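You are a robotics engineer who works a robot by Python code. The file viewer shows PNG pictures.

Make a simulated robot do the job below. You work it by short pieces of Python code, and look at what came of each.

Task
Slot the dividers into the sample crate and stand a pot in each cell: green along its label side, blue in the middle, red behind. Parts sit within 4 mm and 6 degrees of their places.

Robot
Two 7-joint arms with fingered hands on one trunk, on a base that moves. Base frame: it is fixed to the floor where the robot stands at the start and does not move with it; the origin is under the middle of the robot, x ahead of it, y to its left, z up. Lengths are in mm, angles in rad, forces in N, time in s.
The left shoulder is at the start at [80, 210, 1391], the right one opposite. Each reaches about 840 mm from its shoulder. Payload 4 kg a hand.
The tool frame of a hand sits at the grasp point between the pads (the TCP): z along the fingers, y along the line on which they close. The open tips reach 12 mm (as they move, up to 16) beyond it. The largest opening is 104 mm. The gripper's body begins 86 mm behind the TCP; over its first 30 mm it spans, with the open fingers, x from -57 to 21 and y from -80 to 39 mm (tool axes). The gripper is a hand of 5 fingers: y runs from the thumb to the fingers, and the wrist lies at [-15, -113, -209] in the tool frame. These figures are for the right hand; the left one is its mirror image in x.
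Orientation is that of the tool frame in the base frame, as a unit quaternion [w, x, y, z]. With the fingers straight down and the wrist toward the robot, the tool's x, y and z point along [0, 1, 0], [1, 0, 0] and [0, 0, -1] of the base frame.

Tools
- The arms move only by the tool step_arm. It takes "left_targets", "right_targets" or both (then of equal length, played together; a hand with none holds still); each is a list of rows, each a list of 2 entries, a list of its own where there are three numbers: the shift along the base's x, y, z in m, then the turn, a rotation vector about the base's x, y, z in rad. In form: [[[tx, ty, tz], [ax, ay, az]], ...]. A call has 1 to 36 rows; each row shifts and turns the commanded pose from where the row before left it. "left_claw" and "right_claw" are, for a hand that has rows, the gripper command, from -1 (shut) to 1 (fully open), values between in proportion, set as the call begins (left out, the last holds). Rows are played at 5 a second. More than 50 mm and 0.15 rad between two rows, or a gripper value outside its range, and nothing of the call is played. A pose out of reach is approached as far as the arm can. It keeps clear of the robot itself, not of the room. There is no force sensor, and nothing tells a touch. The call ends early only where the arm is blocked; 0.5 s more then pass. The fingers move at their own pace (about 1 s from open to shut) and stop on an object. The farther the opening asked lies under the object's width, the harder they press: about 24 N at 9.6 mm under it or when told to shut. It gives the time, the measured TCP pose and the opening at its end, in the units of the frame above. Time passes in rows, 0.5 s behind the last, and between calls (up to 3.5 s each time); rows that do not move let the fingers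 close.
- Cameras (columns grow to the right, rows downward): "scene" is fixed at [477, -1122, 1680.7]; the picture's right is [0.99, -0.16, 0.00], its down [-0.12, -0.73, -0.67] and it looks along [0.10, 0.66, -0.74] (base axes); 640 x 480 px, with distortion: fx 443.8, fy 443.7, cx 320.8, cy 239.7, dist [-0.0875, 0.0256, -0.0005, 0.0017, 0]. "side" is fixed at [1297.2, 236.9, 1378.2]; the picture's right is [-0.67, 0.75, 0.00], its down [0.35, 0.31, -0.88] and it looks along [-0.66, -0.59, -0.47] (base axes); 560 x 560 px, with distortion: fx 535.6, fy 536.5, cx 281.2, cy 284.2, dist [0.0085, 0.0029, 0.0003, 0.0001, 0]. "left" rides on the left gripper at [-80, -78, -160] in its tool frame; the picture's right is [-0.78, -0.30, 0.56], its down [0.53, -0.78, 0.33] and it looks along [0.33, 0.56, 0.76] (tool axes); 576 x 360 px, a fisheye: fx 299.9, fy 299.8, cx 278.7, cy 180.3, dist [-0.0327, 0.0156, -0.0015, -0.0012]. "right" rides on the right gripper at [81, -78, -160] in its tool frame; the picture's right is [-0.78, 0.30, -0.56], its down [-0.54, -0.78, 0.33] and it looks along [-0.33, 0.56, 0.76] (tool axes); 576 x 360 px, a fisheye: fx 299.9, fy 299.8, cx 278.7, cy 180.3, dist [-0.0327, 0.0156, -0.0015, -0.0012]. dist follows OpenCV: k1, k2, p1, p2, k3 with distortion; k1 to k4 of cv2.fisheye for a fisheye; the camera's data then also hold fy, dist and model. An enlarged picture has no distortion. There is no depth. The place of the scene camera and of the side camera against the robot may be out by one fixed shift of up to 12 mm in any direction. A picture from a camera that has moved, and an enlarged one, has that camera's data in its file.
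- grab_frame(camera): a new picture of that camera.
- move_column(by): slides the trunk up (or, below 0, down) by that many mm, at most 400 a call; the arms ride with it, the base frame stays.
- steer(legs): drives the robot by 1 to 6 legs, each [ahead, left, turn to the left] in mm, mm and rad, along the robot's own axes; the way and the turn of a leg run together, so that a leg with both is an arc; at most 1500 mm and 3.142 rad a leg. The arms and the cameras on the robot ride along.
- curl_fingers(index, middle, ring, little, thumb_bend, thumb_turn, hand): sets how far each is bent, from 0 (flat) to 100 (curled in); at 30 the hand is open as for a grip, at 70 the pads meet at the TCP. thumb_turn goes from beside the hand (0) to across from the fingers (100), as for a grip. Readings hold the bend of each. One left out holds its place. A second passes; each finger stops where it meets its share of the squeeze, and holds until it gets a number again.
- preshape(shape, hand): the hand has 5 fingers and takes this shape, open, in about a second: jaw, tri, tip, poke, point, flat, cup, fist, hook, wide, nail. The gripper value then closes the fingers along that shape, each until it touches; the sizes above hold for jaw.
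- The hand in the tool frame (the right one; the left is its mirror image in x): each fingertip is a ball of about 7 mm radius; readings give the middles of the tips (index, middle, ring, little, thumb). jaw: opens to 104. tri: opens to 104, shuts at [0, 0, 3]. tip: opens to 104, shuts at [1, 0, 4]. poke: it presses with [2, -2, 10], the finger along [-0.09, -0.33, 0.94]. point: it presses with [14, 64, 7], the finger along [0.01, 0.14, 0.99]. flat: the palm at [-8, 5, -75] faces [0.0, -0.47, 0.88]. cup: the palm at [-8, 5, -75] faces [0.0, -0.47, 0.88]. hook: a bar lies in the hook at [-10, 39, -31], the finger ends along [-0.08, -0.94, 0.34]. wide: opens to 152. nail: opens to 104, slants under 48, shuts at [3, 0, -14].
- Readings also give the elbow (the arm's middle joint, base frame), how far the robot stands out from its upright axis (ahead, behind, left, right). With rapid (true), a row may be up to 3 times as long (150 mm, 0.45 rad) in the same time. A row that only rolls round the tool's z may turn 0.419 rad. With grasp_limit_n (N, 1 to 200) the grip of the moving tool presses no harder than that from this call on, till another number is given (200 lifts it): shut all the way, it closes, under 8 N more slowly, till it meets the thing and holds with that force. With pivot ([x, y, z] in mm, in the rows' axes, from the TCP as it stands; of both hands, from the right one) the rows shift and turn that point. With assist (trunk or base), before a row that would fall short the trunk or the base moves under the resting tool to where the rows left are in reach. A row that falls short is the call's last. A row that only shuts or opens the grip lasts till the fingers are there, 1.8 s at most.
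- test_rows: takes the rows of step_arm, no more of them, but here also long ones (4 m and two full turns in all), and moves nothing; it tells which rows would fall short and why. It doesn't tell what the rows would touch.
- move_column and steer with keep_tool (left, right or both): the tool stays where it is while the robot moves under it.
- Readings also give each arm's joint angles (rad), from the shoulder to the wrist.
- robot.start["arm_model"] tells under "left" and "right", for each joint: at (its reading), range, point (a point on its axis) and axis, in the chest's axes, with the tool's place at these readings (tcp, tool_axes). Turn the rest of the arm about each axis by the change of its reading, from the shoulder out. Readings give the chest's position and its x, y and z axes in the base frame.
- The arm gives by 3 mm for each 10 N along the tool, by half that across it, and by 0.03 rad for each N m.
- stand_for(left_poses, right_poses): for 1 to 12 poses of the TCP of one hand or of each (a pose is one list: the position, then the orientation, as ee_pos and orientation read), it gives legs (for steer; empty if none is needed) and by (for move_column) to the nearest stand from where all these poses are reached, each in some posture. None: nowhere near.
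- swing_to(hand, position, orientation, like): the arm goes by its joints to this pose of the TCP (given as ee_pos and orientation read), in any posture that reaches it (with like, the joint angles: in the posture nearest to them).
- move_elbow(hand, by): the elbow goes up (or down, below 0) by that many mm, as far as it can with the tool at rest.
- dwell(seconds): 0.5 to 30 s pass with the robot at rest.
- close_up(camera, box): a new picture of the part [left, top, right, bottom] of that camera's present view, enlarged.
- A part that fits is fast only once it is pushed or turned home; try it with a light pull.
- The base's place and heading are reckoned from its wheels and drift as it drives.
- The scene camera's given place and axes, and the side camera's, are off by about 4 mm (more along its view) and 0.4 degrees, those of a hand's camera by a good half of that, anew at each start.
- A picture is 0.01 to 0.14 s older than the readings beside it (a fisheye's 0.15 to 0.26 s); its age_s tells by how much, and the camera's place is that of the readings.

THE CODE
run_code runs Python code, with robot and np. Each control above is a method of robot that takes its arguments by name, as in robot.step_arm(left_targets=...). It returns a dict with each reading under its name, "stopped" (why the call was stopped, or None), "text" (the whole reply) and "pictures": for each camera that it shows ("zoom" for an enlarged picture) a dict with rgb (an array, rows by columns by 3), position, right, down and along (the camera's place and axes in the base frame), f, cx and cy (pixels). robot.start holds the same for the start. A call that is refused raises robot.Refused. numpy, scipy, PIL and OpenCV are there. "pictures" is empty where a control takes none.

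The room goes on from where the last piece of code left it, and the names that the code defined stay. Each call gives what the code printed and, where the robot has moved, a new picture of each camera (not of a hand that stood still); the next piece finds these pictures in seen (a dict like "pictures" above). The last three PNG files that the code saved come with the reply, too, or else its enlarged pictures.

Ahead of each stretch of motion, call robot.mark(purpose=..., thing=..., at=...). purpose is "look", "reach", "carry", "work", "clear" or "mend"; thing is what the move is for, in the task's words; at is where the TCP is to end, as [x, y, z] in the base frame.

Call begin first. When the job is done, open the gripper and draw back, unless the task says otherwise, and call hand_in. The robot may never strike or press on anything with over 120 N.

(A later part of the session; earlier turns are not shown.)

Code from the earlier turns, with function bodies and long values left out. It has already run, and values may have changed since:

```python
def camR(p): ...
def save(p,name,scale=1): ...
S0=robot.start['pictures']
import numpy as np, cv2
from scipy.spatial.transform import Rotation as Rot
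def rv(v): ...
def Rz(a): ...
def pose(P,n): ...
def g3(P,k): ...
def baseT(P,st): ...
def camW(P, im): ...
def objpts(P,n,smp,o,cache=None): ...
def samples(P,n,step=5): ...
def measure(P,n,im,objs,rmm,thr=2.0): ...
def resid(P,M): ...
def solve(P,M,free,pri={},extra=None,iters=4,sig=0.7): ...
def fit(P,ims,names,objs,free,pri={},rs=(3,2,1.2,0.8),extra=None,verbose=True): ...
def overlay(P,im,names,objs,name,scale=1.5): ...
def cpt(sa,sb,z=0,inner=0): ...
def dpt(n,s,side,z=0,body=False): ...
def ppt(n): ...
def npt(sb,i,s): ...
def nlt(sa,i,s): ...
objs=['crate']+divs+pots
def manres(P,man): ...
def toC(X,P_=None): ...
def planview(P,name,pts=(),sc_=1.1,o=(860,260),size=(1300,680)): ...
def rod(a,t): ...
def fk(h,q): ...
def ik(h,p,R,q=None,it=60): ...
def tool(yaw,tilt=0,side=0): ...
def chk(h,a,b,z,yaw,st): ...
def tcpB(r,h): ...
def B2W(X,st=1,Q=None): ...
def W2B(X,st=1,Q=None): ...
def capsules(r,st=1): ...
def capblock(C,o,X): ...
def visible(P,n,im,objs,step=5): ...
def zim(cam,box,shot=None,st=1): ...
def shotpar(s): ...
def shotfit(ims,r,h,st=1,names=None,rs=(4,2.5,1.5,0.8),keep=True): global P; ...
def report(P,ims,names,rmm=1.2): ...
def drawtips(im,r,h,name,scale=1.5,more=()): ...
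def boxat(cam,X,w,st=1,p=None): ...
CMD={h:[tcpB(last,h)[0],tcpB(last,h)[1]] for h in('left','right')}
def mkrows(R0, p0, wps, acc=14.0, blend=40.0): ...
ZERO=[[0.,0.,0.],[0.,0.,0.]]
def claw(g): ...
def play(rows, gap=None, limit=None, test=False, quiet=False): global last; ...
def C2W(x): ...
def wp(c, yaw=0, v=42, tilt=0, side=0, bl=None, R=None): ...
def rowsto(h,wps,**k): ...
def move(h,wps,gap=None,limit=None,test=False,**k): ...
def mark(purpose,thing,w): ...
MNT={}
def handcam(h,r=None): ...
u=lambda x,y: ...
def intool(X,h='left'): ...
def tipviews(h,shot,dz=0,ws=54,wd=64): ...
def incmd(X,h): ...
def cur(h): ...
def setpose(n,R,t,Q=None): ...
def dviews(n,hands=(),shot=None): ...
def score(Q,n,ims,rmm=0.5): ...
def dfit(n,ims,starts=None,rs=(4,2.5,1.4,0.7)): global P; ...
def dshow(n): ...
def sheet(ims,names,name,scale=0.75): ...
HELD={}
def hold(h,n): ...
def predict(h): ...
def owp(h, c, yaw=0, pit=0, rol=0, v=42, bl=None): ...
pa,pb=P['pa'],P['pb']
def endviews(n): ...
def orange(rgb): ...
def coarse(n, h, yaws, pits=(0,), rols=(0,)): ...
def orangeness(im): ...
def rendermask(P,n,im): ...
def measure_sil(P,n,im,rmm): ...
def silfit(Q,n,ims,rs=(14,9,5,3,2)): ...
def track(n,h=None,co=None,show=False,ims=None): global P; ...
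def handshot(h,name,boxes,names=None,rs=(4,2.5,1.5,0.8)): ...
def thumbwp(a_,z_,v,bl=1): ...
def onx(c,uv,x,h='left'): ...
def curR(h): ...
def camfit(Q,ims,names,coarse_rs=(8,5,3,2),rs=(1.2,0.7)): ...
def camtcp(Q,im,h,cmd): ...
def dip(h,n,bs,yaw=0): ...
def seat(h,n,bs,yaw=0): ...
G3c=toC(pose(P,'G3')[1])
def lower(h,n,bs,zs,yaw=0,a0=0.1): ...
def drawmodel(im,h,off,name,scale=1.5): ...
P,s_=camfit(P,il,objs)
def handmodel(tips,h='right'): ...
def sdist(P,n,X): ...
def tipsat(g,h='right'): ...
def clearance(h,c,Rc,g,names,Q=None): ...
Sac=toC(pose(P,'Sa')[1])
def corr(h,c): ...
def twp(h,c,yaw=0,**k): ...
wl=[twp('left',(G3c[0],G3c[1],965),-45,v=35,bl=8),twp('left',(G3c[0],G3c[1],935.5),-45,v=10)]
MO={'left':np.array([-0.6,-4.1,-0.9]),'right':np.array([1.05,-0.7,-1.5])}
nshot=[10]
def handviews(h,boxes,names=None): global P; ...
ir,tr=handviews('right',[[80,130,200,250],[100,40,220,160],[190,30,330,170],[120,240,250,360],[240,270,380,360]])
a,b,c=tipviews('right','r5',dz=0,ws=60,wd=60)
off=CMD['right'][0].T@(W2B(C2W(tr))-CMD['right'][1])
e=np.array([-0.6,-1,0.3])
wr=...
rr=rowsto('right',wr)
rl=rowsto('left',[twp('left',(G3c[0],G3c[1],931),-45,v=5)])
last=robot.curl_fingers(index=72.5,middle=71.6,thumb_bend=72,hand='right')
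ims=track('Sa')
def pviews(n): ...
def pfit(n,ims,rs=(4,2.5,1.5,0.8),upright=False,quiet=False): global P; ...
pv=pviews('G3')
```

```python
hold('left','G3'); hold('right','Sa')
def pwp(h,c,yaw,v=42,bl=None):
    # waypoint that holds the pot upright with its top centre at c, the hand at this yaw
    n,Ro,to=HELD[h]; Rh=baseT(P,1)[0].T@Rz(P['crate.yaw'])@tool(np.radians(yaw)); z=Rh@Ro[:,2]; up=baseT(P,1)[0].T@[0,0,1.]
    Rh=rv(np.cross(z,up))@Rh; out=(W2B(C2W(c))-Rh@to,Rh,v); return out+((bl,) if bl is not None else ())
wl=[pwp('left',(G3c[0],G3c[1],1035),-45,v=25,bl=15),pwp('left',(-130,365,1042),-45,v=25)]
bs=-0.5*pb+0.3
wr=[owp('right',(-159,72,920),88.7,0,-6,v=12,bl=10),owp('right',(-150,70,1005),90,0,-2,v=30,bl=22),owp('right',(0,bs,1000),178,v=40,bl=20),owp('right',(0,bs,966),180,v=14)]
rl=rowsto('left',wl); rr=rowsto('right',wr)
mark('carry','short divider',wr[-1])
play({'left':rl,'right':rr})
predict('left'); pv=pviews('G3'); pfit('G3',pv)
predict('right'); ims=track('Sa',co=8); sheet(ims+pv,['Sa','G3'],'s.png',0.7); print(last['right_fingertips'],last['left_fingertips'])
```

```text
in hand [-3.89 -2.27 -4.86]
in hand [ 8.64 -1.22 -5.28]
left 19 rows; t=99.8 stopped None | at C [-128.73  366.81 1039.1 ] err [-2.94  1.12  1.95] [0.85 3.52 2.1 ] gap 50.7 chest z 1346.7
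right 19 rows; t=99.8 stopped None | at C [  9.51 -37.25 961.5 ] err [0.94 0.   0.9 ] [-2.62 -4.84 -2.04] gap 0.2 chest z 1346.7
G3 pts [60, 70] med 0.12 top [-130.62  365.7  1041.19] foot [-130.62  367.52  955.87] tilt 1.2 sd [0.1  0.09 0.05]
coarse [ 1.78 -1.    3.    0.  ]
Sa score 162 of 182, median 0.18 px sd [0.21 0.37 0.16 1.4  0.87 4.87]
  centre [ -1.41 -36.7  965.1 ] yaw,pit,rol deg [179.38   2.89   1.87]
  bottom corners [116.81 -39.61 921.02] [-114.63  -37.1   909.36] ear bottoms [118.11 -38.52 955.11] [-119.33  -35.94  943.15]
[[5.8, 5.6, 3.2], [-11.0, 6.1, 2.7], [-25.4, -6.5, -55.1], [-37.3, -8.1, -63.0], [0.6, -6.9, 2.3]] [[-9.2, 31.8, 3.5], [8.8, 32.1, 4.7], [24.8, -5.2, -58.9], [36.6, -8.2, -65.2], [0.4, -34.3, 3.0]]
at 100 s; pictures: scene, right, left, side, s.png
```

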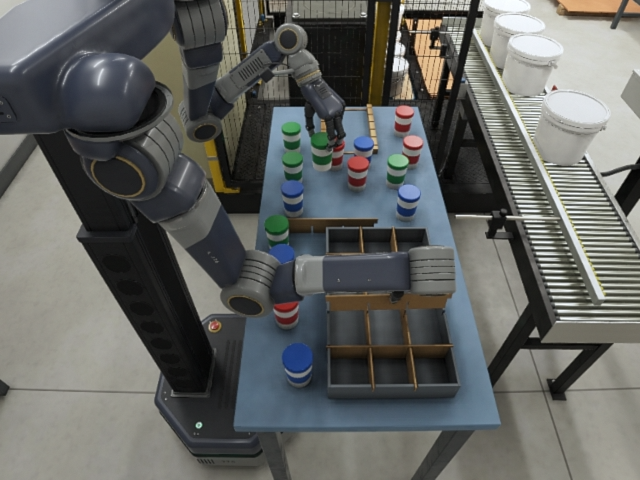

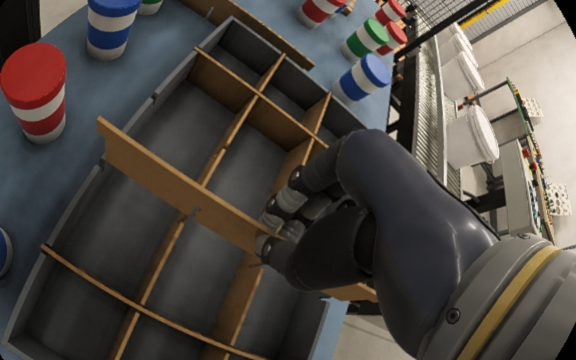

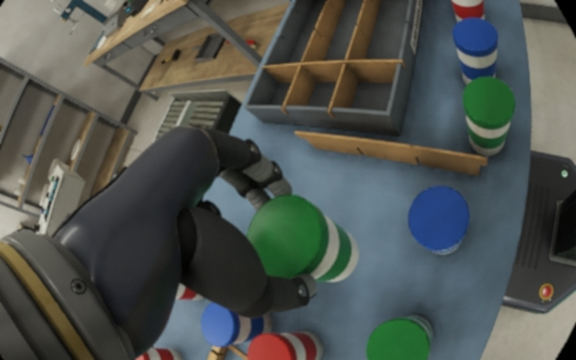

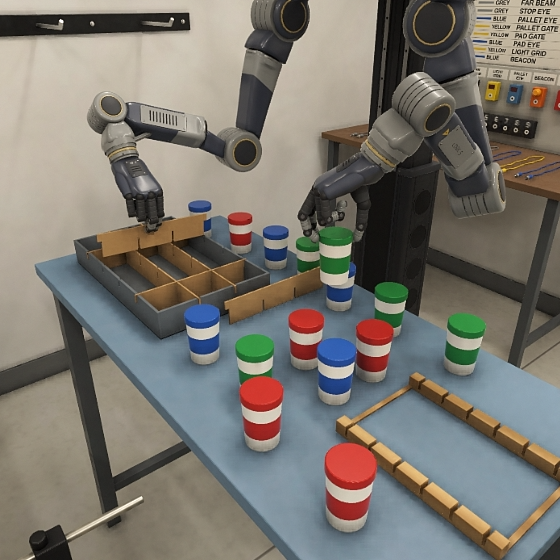

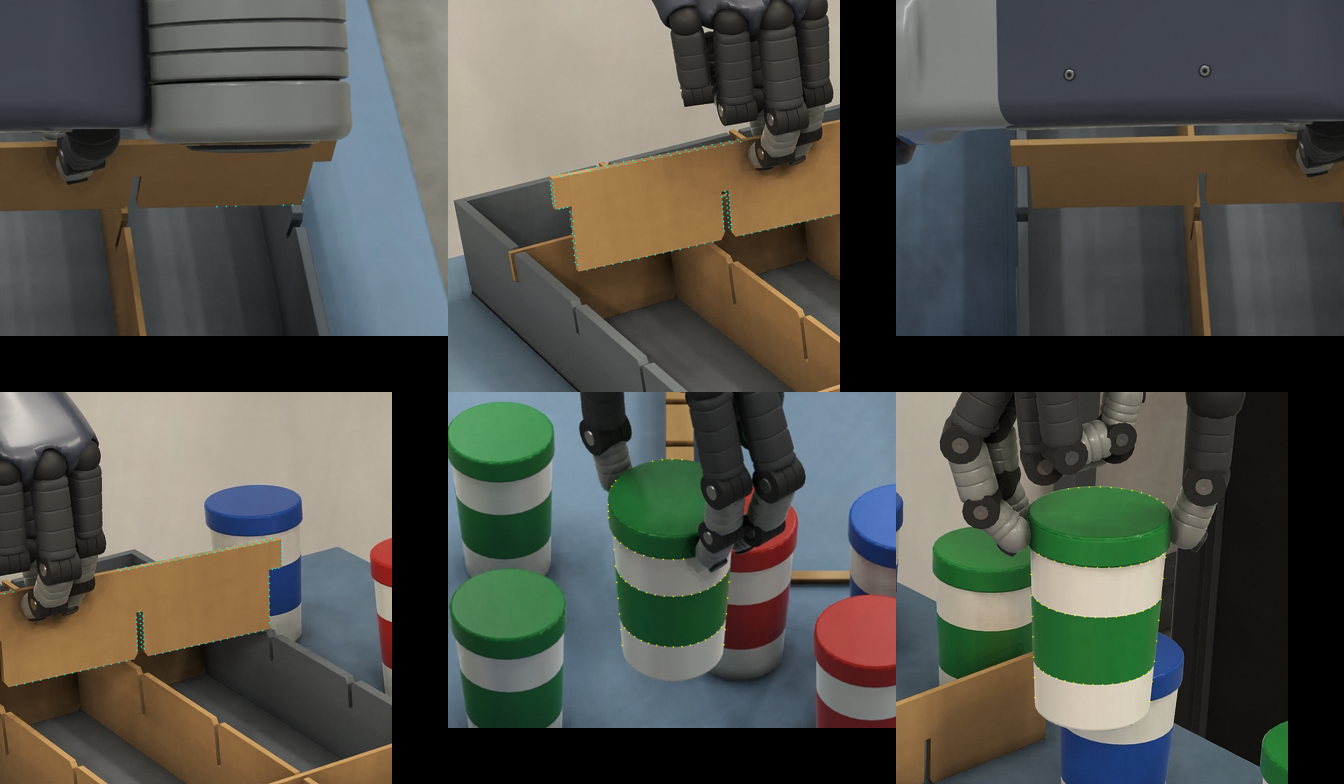

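```python
_caps=capsules
def capsules(r,st=1): return [(A,B,rad if rad<45 else rad*0.5) for A,B,rad in _caps(r,st)]
ims=track('Sa')
hold('right','Sa')
w=[owp('right',(0.1,bs,958.5),180,0,0,v=6)]
mark('carry','short divider',w[-1]); move('right',w); predict('right'); ims=track('Sa')
last=robot.dwell(seconds=0.5); ims=track('Sa')
sheet(ims,['Sa'],'s.png',0.7)
```

```text
Sa score 289 of 351, median 0.21 px sd [0.05 0.06 0.05 0.66 0.63 2.28]
  centre [ -1.57 -37.34 964.99] yaw,pit,rol deg [179.43   2.89   1.18]
  bottom corners [116.66 -39.55 920.9 ] [-114.78  -37.24  909.23] ear bottoms [117.96 -38.86 955.  ] [-119.48  -36.49  943.03]
in hand [10.17  0.1  -4.31]
right 3 rows; t=100.7 stopped None | at C [ 12.05 -37.97 953.7 ] err [2.09 0.15 0.09] [ 2.15 -3.15 -5.92] gap 0.2 chest z 1346.7
Sa score 238 of 280, median 0.19 px sd [0.07 0.19 0.07 0.94 0.72 4.44]
  centre [  0.89 -37.88 958.66] yaw,pit,rol deg [179.81   0.05   0.25]
  bottom corners [116.81 -38.48 908.76] [-114.94  -37.71  908.56] ear bottoms [119.78 -38.34 942.76] [-117.97  -37.55  942.55]
Sa score 243 of 283, median 0.14 px sd [0.07 0.19 0.07 0.93 0.71 4.4 ]
  centre [  0.84 -37.88 958.85] yaw,pit,rol deg [179.75   0.07   0.25]
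  bottom corners [116.78 -38.62 909.  ] [-114.97  -37.59  908.7 ] ear bottoms [119.74 -38.48 943.  ] [-118.01  -37.42  942.7 ]
at 101 s; pictures: scene, right, side, s.png
```

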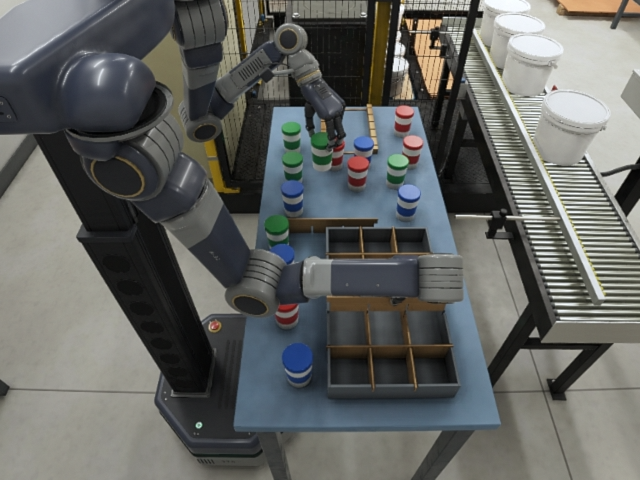

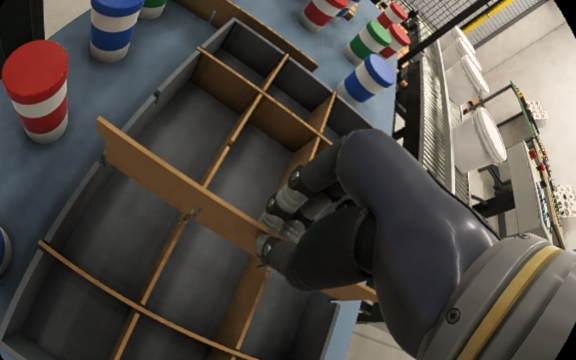

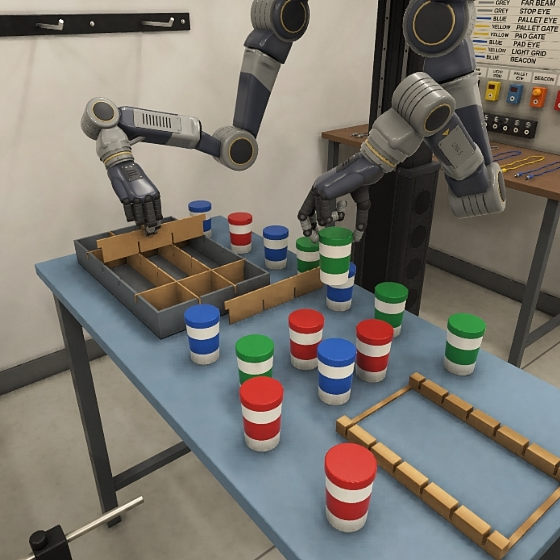

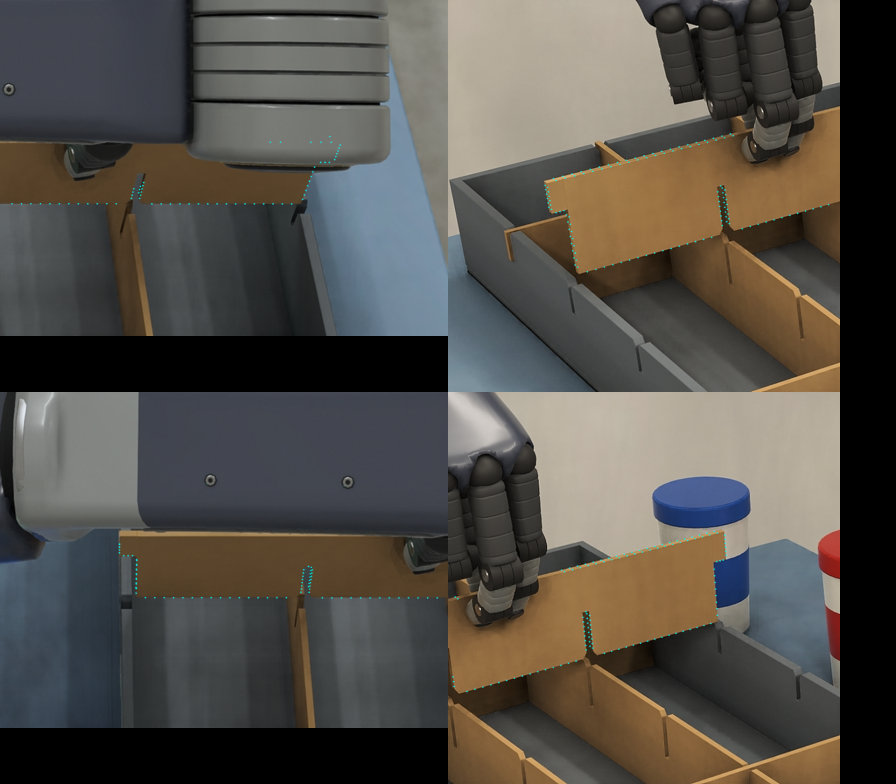

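```python
def lower(h,n,bs,zs,yaw=0,a0=0.1):
    for z in zs:
        hold(h,n); z0=pose(P,n)[1][2]
        w=([owp(h,(a0,bs,956.5),yaw,0,0,v=4,bl=.5)] if z0>957.5 else [])+[owp(h,(a0,bs,z),yaw,0,0,v=6 if z0>950 else 7)]
        mark('work','short divider',w[-1]); move(h,w); predict(h); ims=track(n)
        if abs(np.degrees(P[n+'.pit']))>0.8 or abs(pose(P,n)[1][2]-z)>1.8: print('NOT FREE'); return False,ims
    return True,ims
ok,ims=lower('right','Sa',bs,[945,923,904.9],yaw=180)
sheet(ims,['Sa'],'s.png',0.7)
```

```text
in hand [ 9.43  0.77 -4.72]
right 3 rows; t=102.2 stopped None | at C [  9.91 -37.9  941.1 ] err [0.82 1.07 1.36] [-2.2  -3.66 -2.38] gap 0.2 chest z 1346.7
Sa score 224 of 264, median 0.20 px sd [0.06 0.15 0.06 0.98 0.75 3.59]
  centre [ -0.15 -38.95 945.06] yaw,pit,rol deg [180.28   0.02   0.05]
  bottom corners [115.75 -38.42 895.11] [-116.    -39.56  895.02] ear bottoms [118.74 -38.38 929.12] [-119.01  -39.55  929.01]
in hand [ 9.69  0.41 -4.77]
right 4 rows; t=103.6 stopped None | at C [  9.93 -37.39 921.8 ] err [0.63 1.29 4.12] [-1.28 -2.12 -5.52] gap 0.2 chest z 1346.7
Sa score 147 of 175, median 0.17 px sd [0.11 0.21 0.08 1.06 0.79 5.09]
  centre [  0.26 -39.31 931.79] yaw,pit,rol deg [180.14  -3.29  -0.81]
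  bottom corners [113.07 -38.33 875.22] [-118.3   -38.9   888.54] ear bottoms [118.02 -38.79 908.99] [-119.34  -39.38  922.65]
NOT FREE
at 104 s; pictures: scene, right, side, s.png
```

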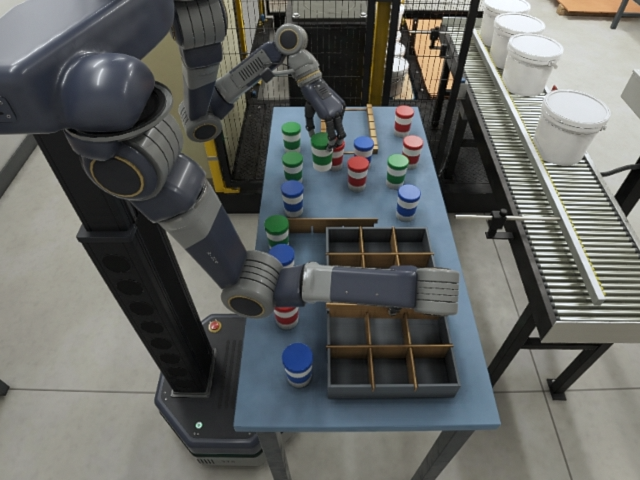

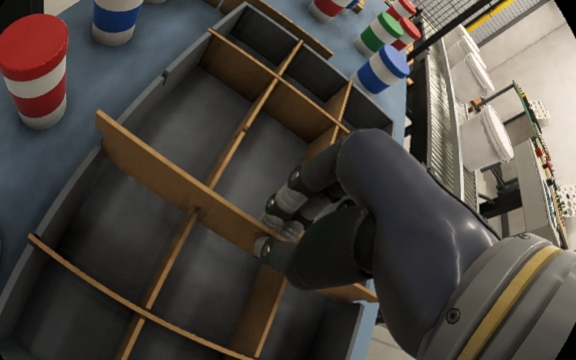

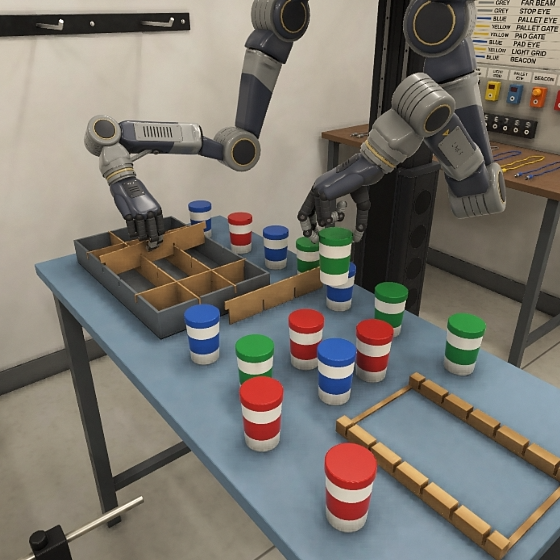

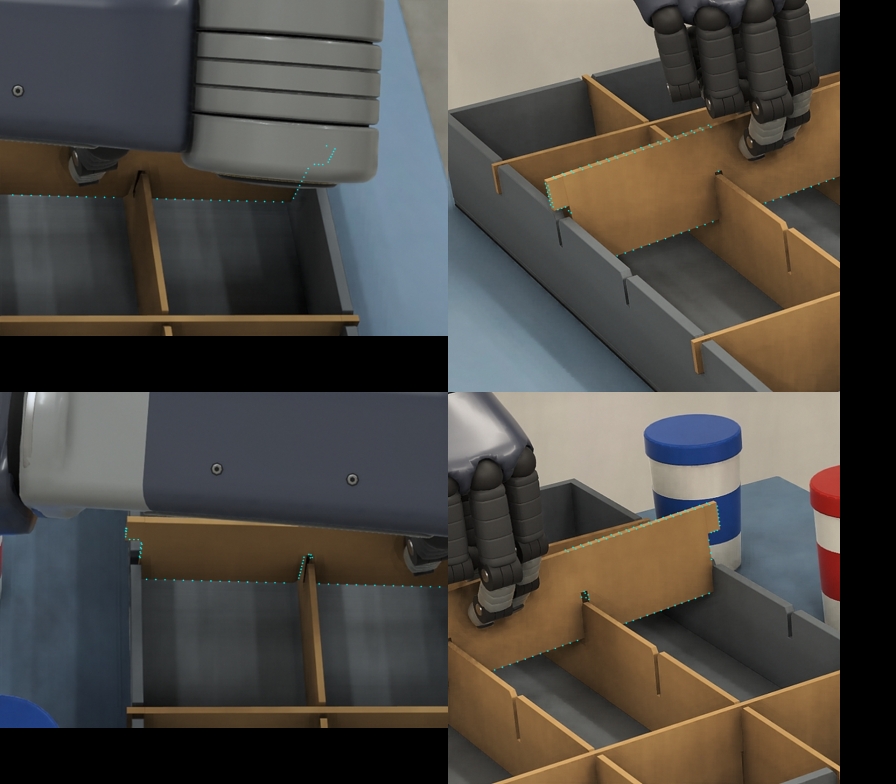

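```python
c0=cur('right')
w=[wp(c0+[0.4,0,17],R=curR('right'),v=7)]
mark('mend','short divider',w[-1]); move('right',w)
hold_old=HELD['right']; predict('right'); ims=track('Sa'); print(last['right_fingertips'])
for n in ('L1','L2'): track(n)
sheet(ims,['Sa'],'s.png',0.7)
```

```text
right 3 rows; t=104.6 stopped None | at C [ 11.16 -36.79 935.  ] err [1.54 1.75 0.32] [-3.45 -4.   -7.44] gap 0.2 chest z 1346.3
Sa score 207 of 273, median 0.33 px sd [0.06 0.1  0.06 0.93 0.74 2.67]
  centre [ -0.89 -40.14 945.3 ] yaw,pit,rol deg [181.27   0.08  -1.57]
  bottom corners [115.   -36.21 895.49] [-116.7   -41.33  895.15] ear bottoms [117.97 -37.08 929.48] [-119.73  -42.33  929.13]
[[6.8, 4.5, 1.4], [-10.7, 4.3, 1.6], [-25.4, -6.5, -55.1], [-37.3, -8.1, -63.0], [-0.2, -7.9, 4.2]]
L1 score 311 of 333, median 0.09 px sd [0.06 0.16 0.08 0.27 0.82 4.41]
  centre [-38.6   -0.29 904.68] yaw,pit,rol deg [89.99  0.01  0.13]
  bottom corners [ -38.76 -193.9   854.73] [-38.67 193.31 854.64] ear bottoms [ -38.68 -196.9   888.73] [-38.59 196.32 888.64]
L2 score 335 of 371, median 0.08 px sd [0.06 0.17 0.07 0.25 0.5  4.1 ]
  centre [ 39.01   0.62 904.87] yaw,pit,rol deg [89.98  0.07 -0.34]
  bottom corners [  39.25 -193.04  855.1 ] [ 39.38 194.17 854.65] ear bottoms [  39.04 -196.    889.1 ] [ 39.18 197.21 888.64]
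at 105 s; pictures: scene, right, side, s.png
```

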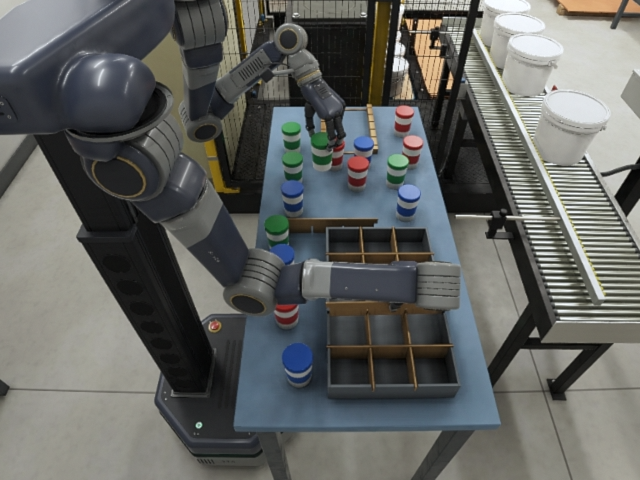

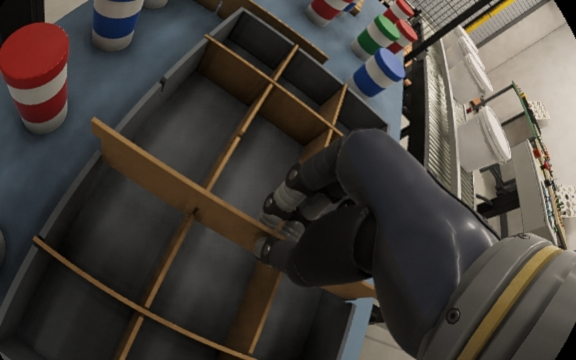

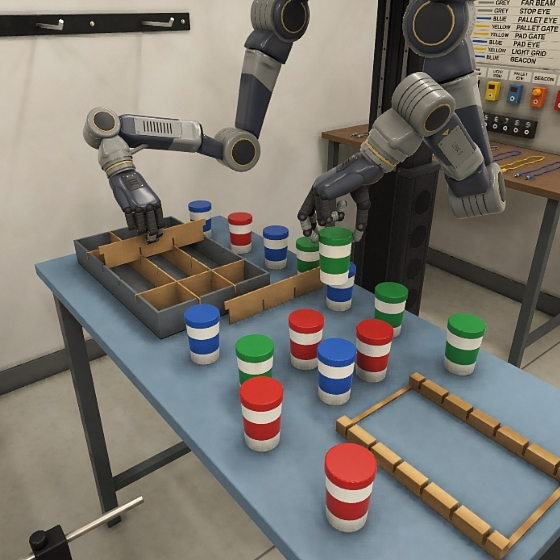

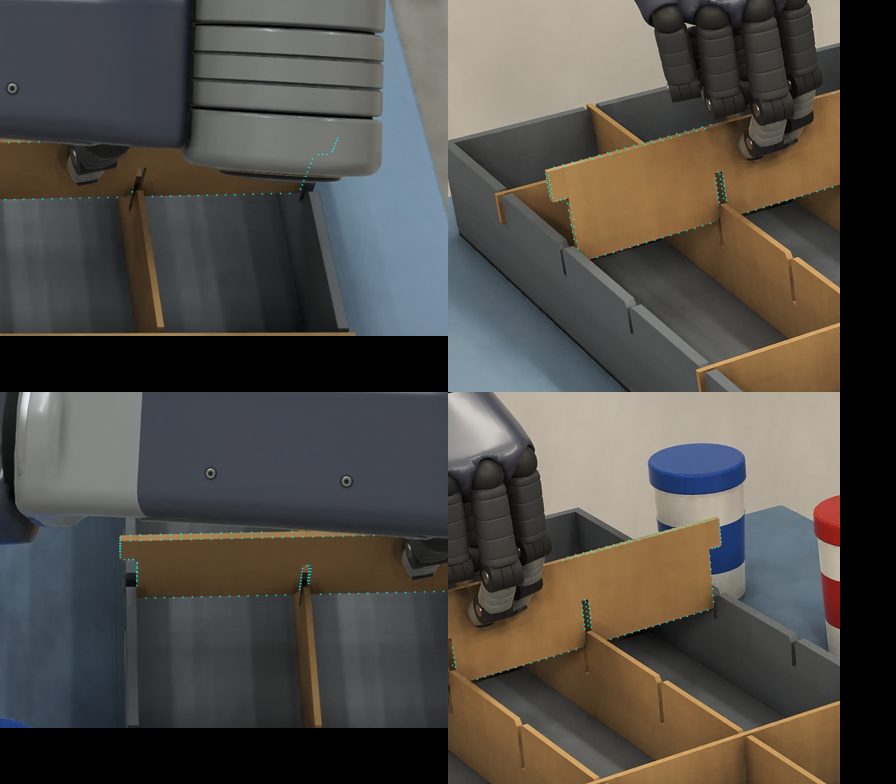

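```python
R,t=pose(P,'Sa'); ev=[]
for x in (114,39,-39,-114): ev.append(zim('scene',boxat('scene',t+R@[x,0,-42],36)))
hv,tr=handviews('right',[[70,100,170,200],[150,165,250,265],[170,30,300,160],[20,220,150,350],[130,260,260,360]],names=['crate','L1','L2','Sc','Sd','R1','B2','Sb'])
sheet(ev,['Sa','crate','L1','L2'],'a.png',1); sheet(hv[:2],['Sa','crate','L1','L2'],'b.png',1.3)
P0=dict(P); dfit('Sa',ims+ev+hv[:2],rs=(1.2,0.6))
```

```text
numpy/_core/fromnumeric.py:3860: RuntimeWarning: Mean of empty slice.
  return _methods._mean(a, axis=axis, dtype=dtype,
numpy/_core/_methods.py:144: RuntimeWarning: invalid value encountered in scalar divide
  ret = ret.dtype.type(ret / rcount)
code10:233: RuntimeWarning: Mean of empty slice.
  if verbose: print('pts',len(r),'median px',round(float(np.median(np.abs(r))),2),'in1px',round(float((np.abs(r)<1).mean()),2))
pts 0 median px nan in1px nan
sd [2.5 2.5 2.5 7.  7.  7. ] rot [ 0.24 -0.1  -4.49] true tcp [  8.87 -38.59 934.88] true-cmd [-1.04  0.17  0.2 ] expected [-1.03  0.14  0.2 ]
Sa score 277 of 380, median 0.32 px sd [0.04 0.06 0.05 0.55 0.61 1.31]
  centre [ -0.92 -40.2  945.29] yaw,pit,rol deg [181.27   0.1   -1.64]
  bottom corners [114.98 -36.21 895.52] [-116.71  -41.33  895.11] ear bottoms [117.94 -37.11 929.51] [-119.75  -42.37  929.09]
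at 105 s; pictures: a.png, b.png
```

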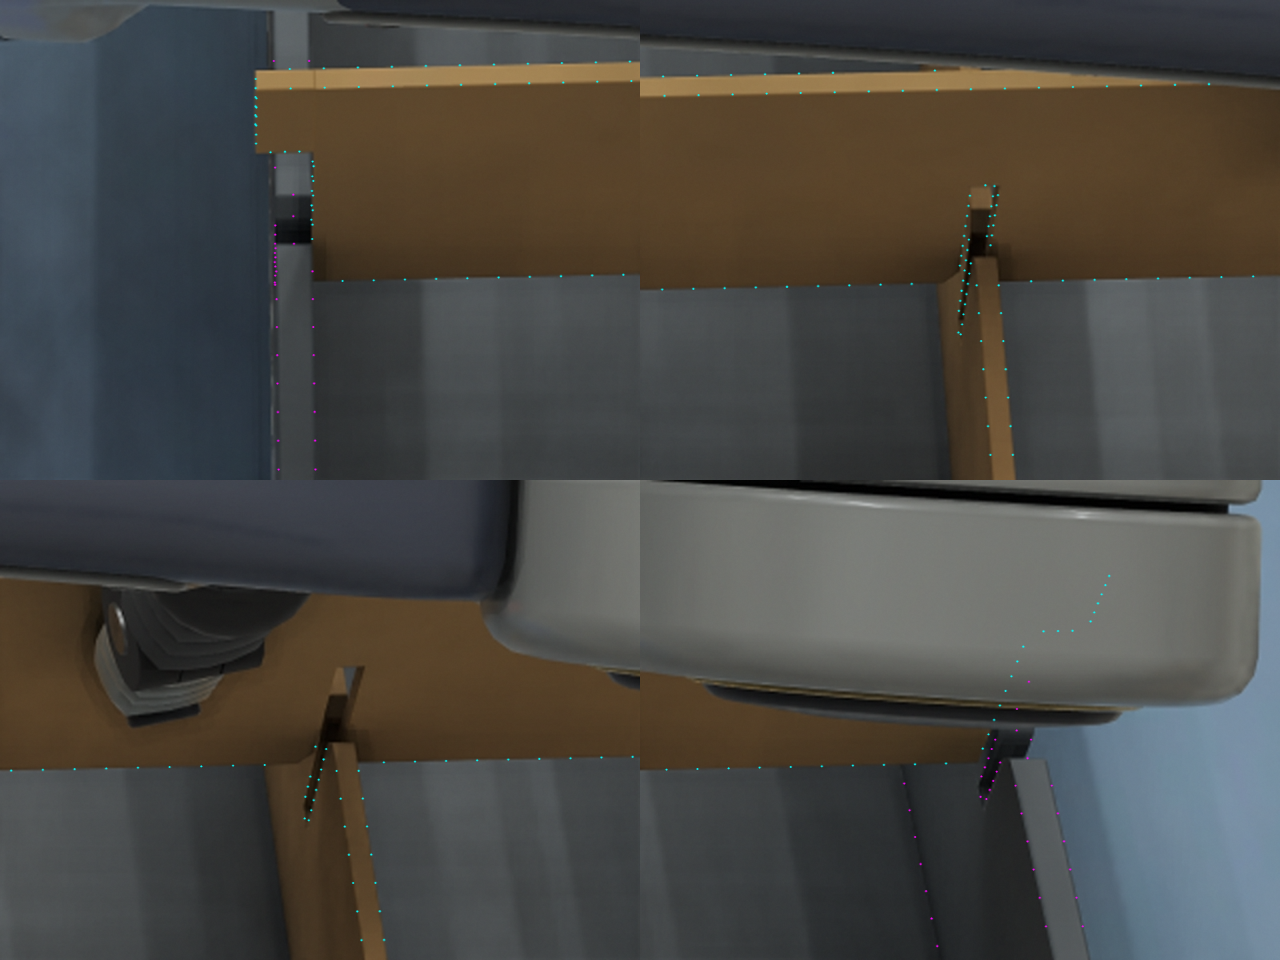

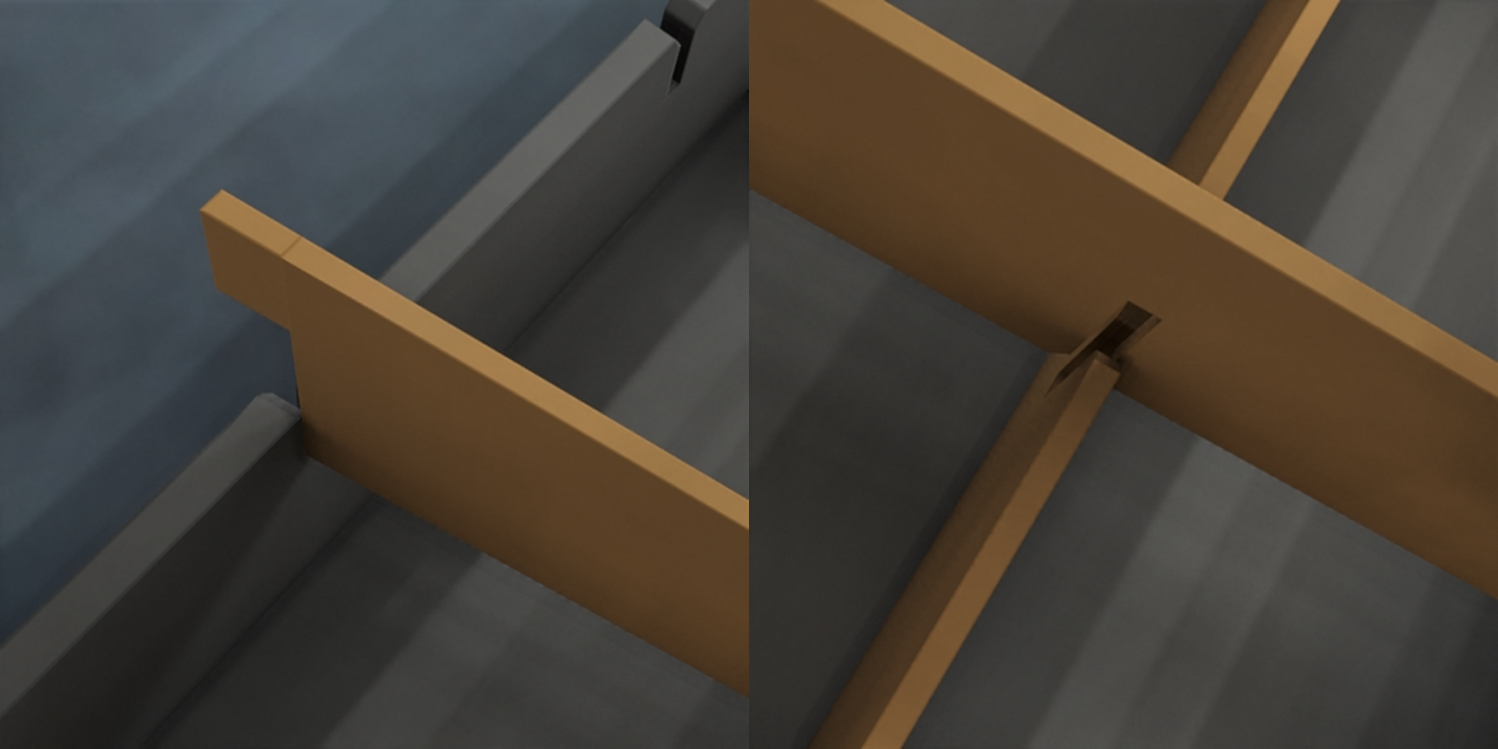

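```python
o=camW(P,hv[0])['position']
for A,B,rad in hv[0]['caps']:
    s=np.clip((o-A)@(B-A)/((B-A)@(B-A)),0,1); d=np.linalg.norm(A+(B-A)*s-o)
    if d<abs(rad)+5: print('capsule on camera',rad,d,np.linalg.norm(A-o))
def lower(h,n,bs,zs,yaw=0,a0=0.45,v=4):
    for z in zs:
        hold(h,n); z0=pose(P,n)[1][2]
        w=([owp(h,(a0,bs,956.5),yaw,0,0,v=4,bl=.5)] if z0>957.5 else [])+[owp(h,(a0,bs,z),yaw,0,0,v=v if z>915 else 6)]
        mark('work','short divider',w[-1]); move(h,w); predict(h); ims=track(n)
        if abs(np.degrees(P[n+'.pit']))>0.8 or abs(pose(P,n)[1][2]-z)>1.8: print('NOT FREE'); return False,ims
    return True,ims
ok,ims=lower('right','Sa',-0.5*pb+0.1,[943],yaw=180)
```

```text
capsule on camera 27.5 21.794807326350142 114.28848341884519
capsule on camera -22 7.127437579369396 7.127437579369396
in hand [11.48 -1.24 -9.93]
right 3 rows; t=105.5 stopped None | at C [ 12.85 -36.63 933.9 ] err [1.74 0.99 1.56] [ 2.42 -2.64 -2.72] gap 0.2 chest z 1346.3
Sa score 219 of 274, median 0.21 px sd [0.06 0.08 0.05 0.83 0.72 2.42]
  centre [  0.4  -39.07 943.49] yaw,pit,rol deg [181.26  -1.01  -0.33]
  bottom corners [115.35 -36.24 891.47] [-116.31  -41.35  895.54] ear bottoms [118.95 -36.36 925.41] [-118.71  -41.6   929.58]
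NOT FREE
at 106 s; pictures: scene, side, 653_zoom.png, 654_zoom.png, 655_zoom.png
```

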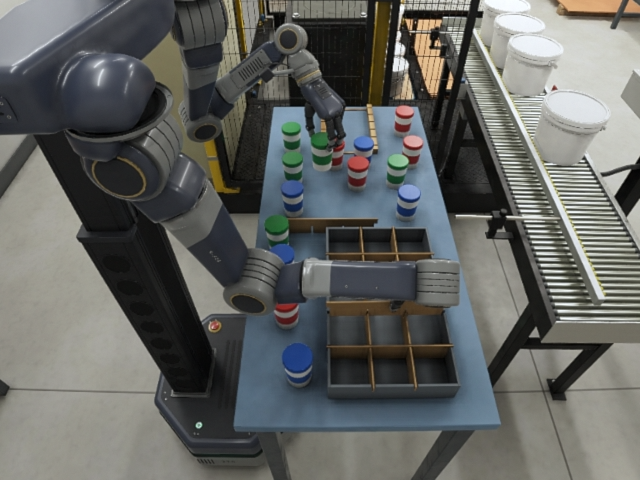

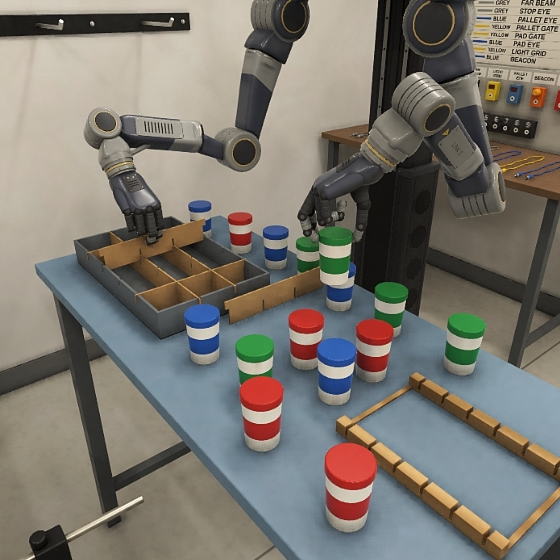

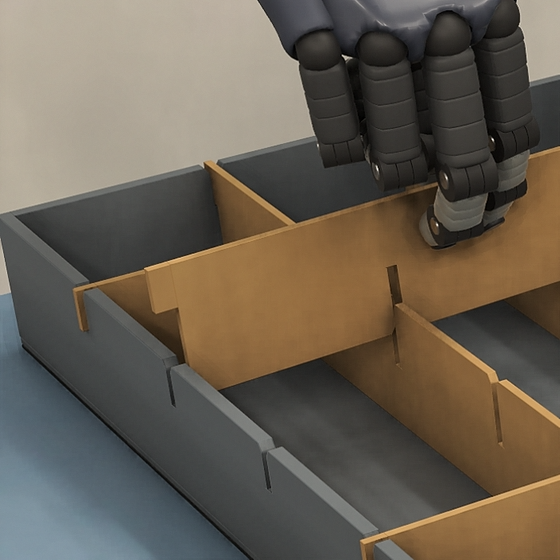

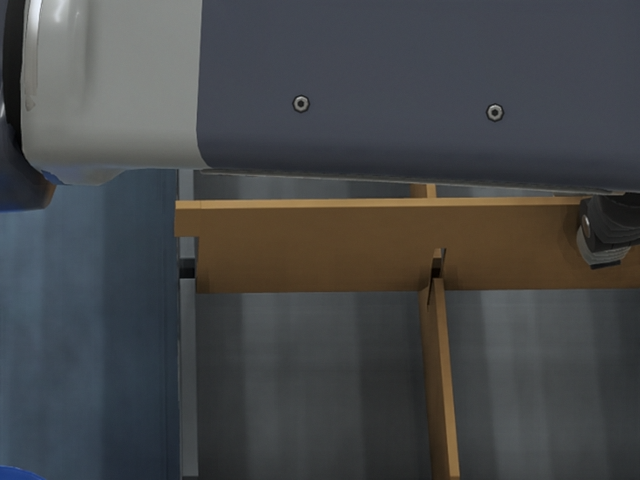

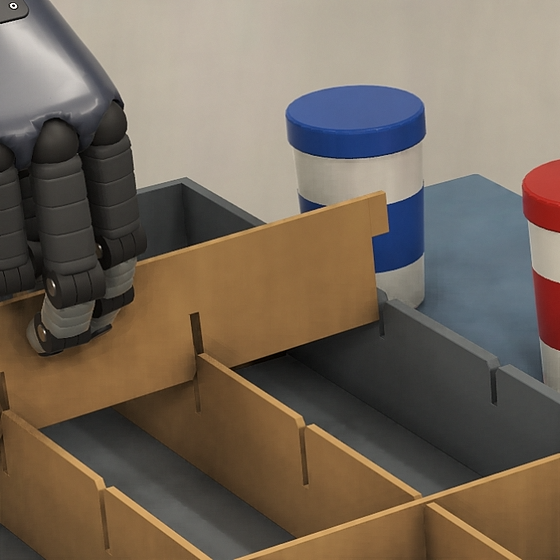

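```python
def capsules(r,st=1): return [(A,B,rad if rad<45 else rad*0.36) for A,B,rad in _caps(r,st)]
c0=cur('right')
w=[wp(c0+[0.6,0,4],R=curR('right'),v=3)]
mark('mend','short divider',w[-1]); move('right',w); predict('right'); ims=track('Sa')
```

```text
right 2 rows; t=106.5 stopped None | at C [ 12.46 -36.7  937.3 ] err [0.74 1.08 0.96] [ 2.42 -2.64 -2.72] gap 0.2 chest z 1346.3
Sa score 257 of 302, median 0.14 px sd [0.06 0.08 0.05 0.8  0.69 2.25]
  centre [  2.3  -38.01 947.88] yaw,pit,rol deg [183.58  -2.4    3.55]
  bottom corners [115.96 -34.   893.16] [-115.14  -48.46  902.88] ear bottoms [120.24 -31.62 926.94] [-116.84  -46.46  936.91]
at 107 s; pictures: scene, right, side, 659_zoom.png, 660_zoom.png, 661_zoom.png
```

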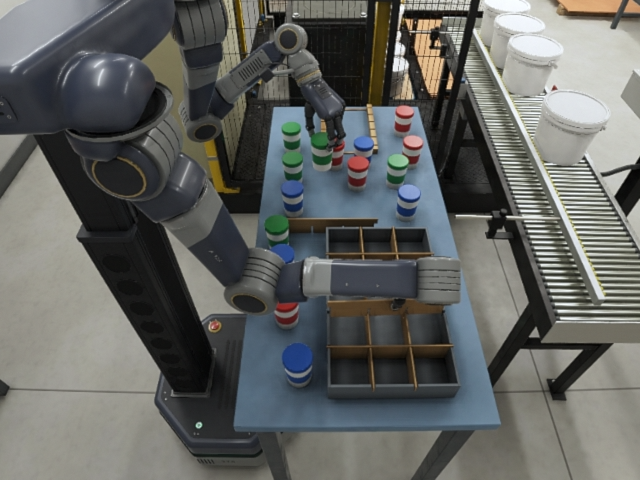

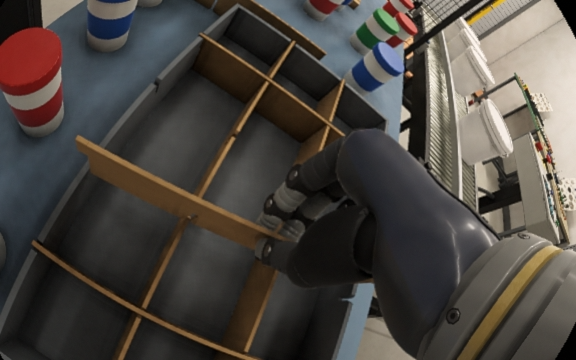

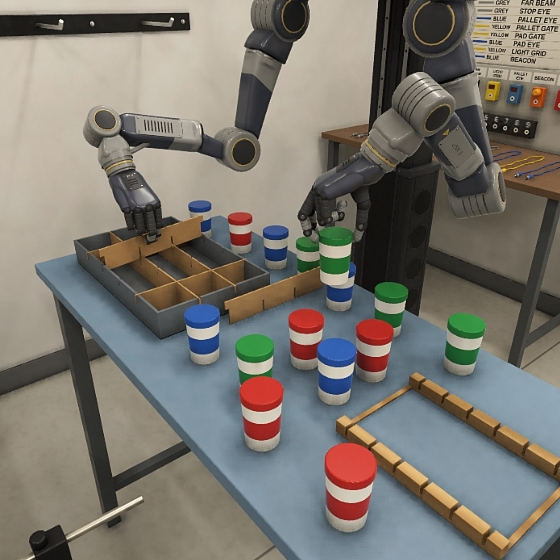

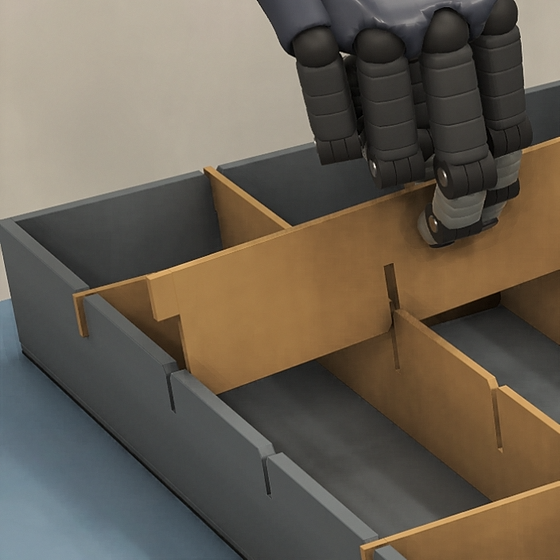

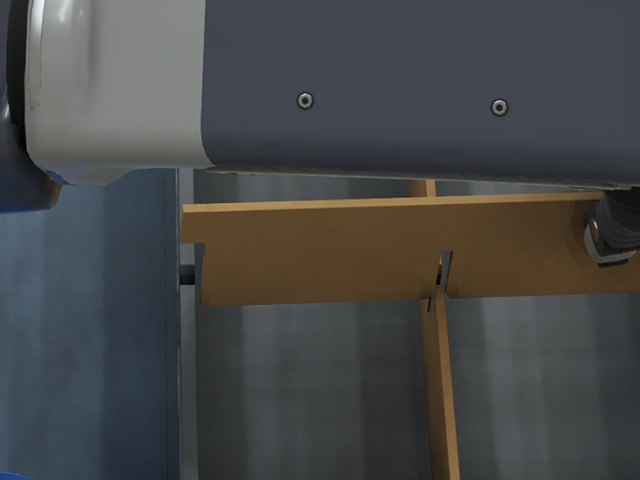

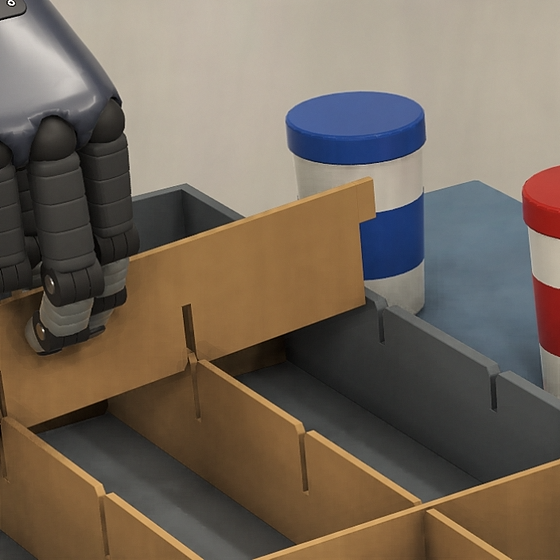

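```python
hold('right','Sa'); bs=-0.5*pb+0.1
w=[owp('right',(2.0,-38.2,954),183,-2,3,v=6,bl=2),owp('right',(0.3,bs,958),180,0,0,v=8)]
mark('mend','short divider',w[-1]); move('right',w); predict('right'); ims=track('Sa',co=3)
last=robot.dwell(seconds=0.5); ims=track('Sa')
```

```text
in hand [ 10.28  -0.53 -10.92]
right 5 rows; t=108.0 stopped None | at C [ 10.53 -39.93 946.2 ] err [-0.03 -1.38 -0.66] [ 0.39 -4.63 -4.34] gap 0.2 chest z 1346.3
coarse [ 1.15 -3.    3.    0.  ]
Sa score 208 of 241, median 0.16 px sd [0.08 0.15 0.06 1.08 0.73 3.66]
  centre [ -0.48 -31.44 957.98] yaw,pit,rol deg [174.71   2.88  11.89]
  bottom corners [116.26 -52.6  914.95] [-114.21  -31.25  903.29] ear bottoms [118.22 -45.75 948.33] [-118.21  -23.84  936.36]
Sa score 214 of 251, median 0.15 px sd [0.08 0.16 0.06 1.09 0.74 3.77]
  centre [ -1.57 -33.15 958.05] yaw,pit,rol deg [175.08   2.85  10.6 ]
  bottom corners [115.38 -52.45 914.72] [-115.23  -32.59  903.2 ] ear bottoms [117.25 -46.34 948.25] [-119.34  -25.95  936.43]
at 109 s; pictures: scene, right, side, 672_zoom.png, 673_zoom.png, 674_zoom.png
```

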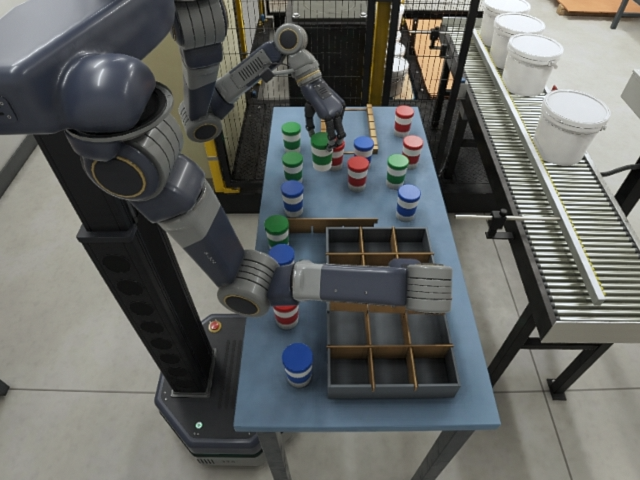

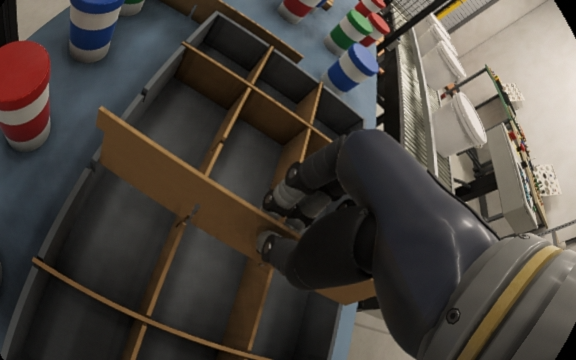

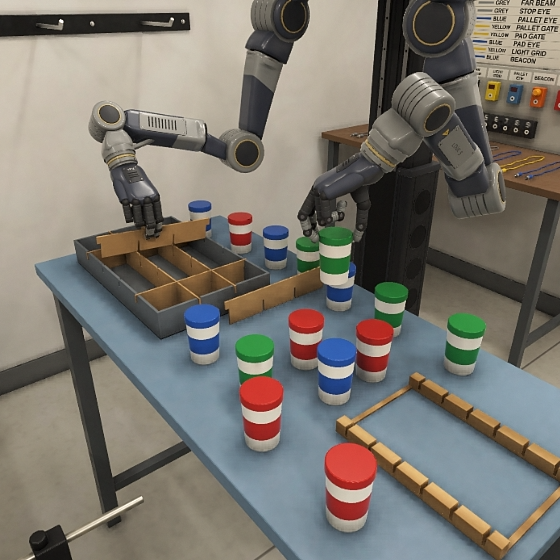

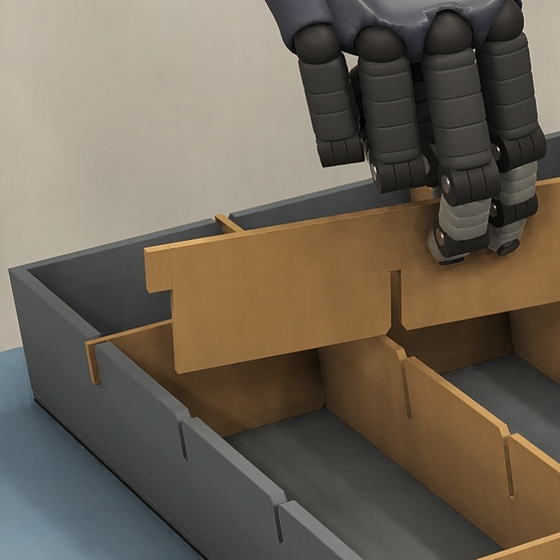

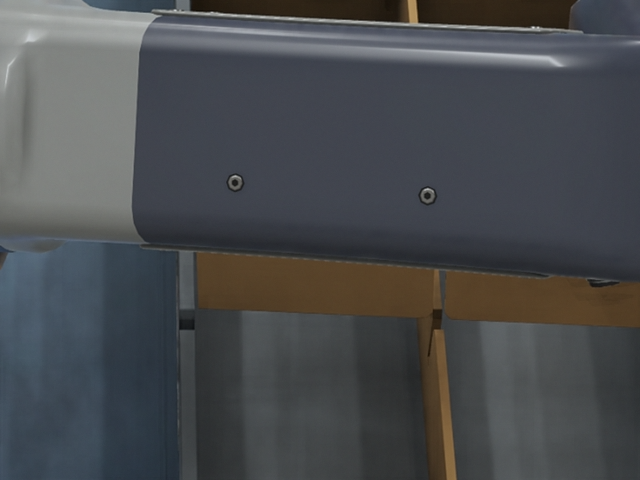

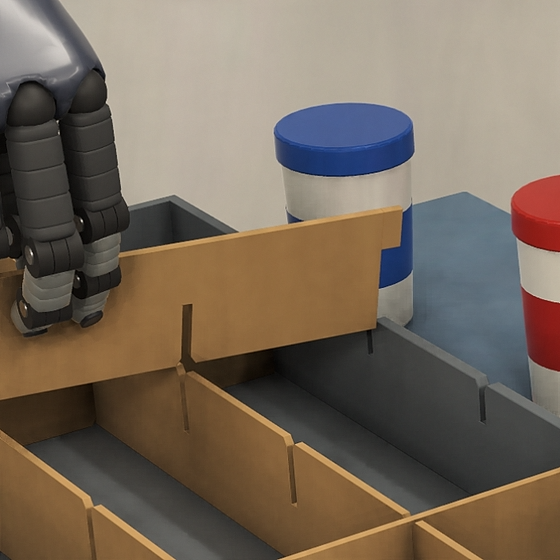

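```python
for i in range(2):
    last=robot.dwell(seconds=1.0); ims=track('Sa'); print(last['right_fingertips'],last['right_bend'])
c=zim('right',[215,170,335,290],'rx'); save(c['p'],'a.png')
```

```text
Sa score 213 of 250, median 0.16 px sd [0.08 0.16 0.06 1.07 0.73 3.74]
  centre [ -1.54 -33.09 958.08] yaw,pit,rol deg [175.09   2.82  10.58]
  bottom corners [115.39 -52.36 914.69] [-115.23  -32.54  903.29] ear bottoms [117.27 -46.25 948.22] [-119.32  -25.92  936.52]
[[7.4, 8.0, 3.3], [-11.7, 7.6, 2.9], [-25.4, -6.5, -55.1], [-37.3, -8.1, -63.0], [1.0, -5.8, 1.2]] [70.0, 70.0, 95.0, 96.0, 70.0, 100.0]
Sa score 214 of 251, median 0.15 px sd [0.08 0.16 0.06 1.08 0.73 3.73]
  centre [ -1.55 -33.09 958.07] yaw,pit,rol deg [175.09   2.82  10.58]
  bottom corners [115.38 -52.35 914.68] [-115.24  -32.53  903.28] ear bottoms [117.26 -46.24 948.21] [-119.33  -25.91  936.51]
[[7.4, 8.0, 3.3], [-11.7, 7.6, 2.9], [-25.4, -6.5, -55.1], [-37.3, -8.1, -63.0], [1.0, -5.8, 1.2]] [70.0, 70.0, 95.0, 96.0, 70.0, 100.0]
at 111 s; pictures: scene, side, a.png
```

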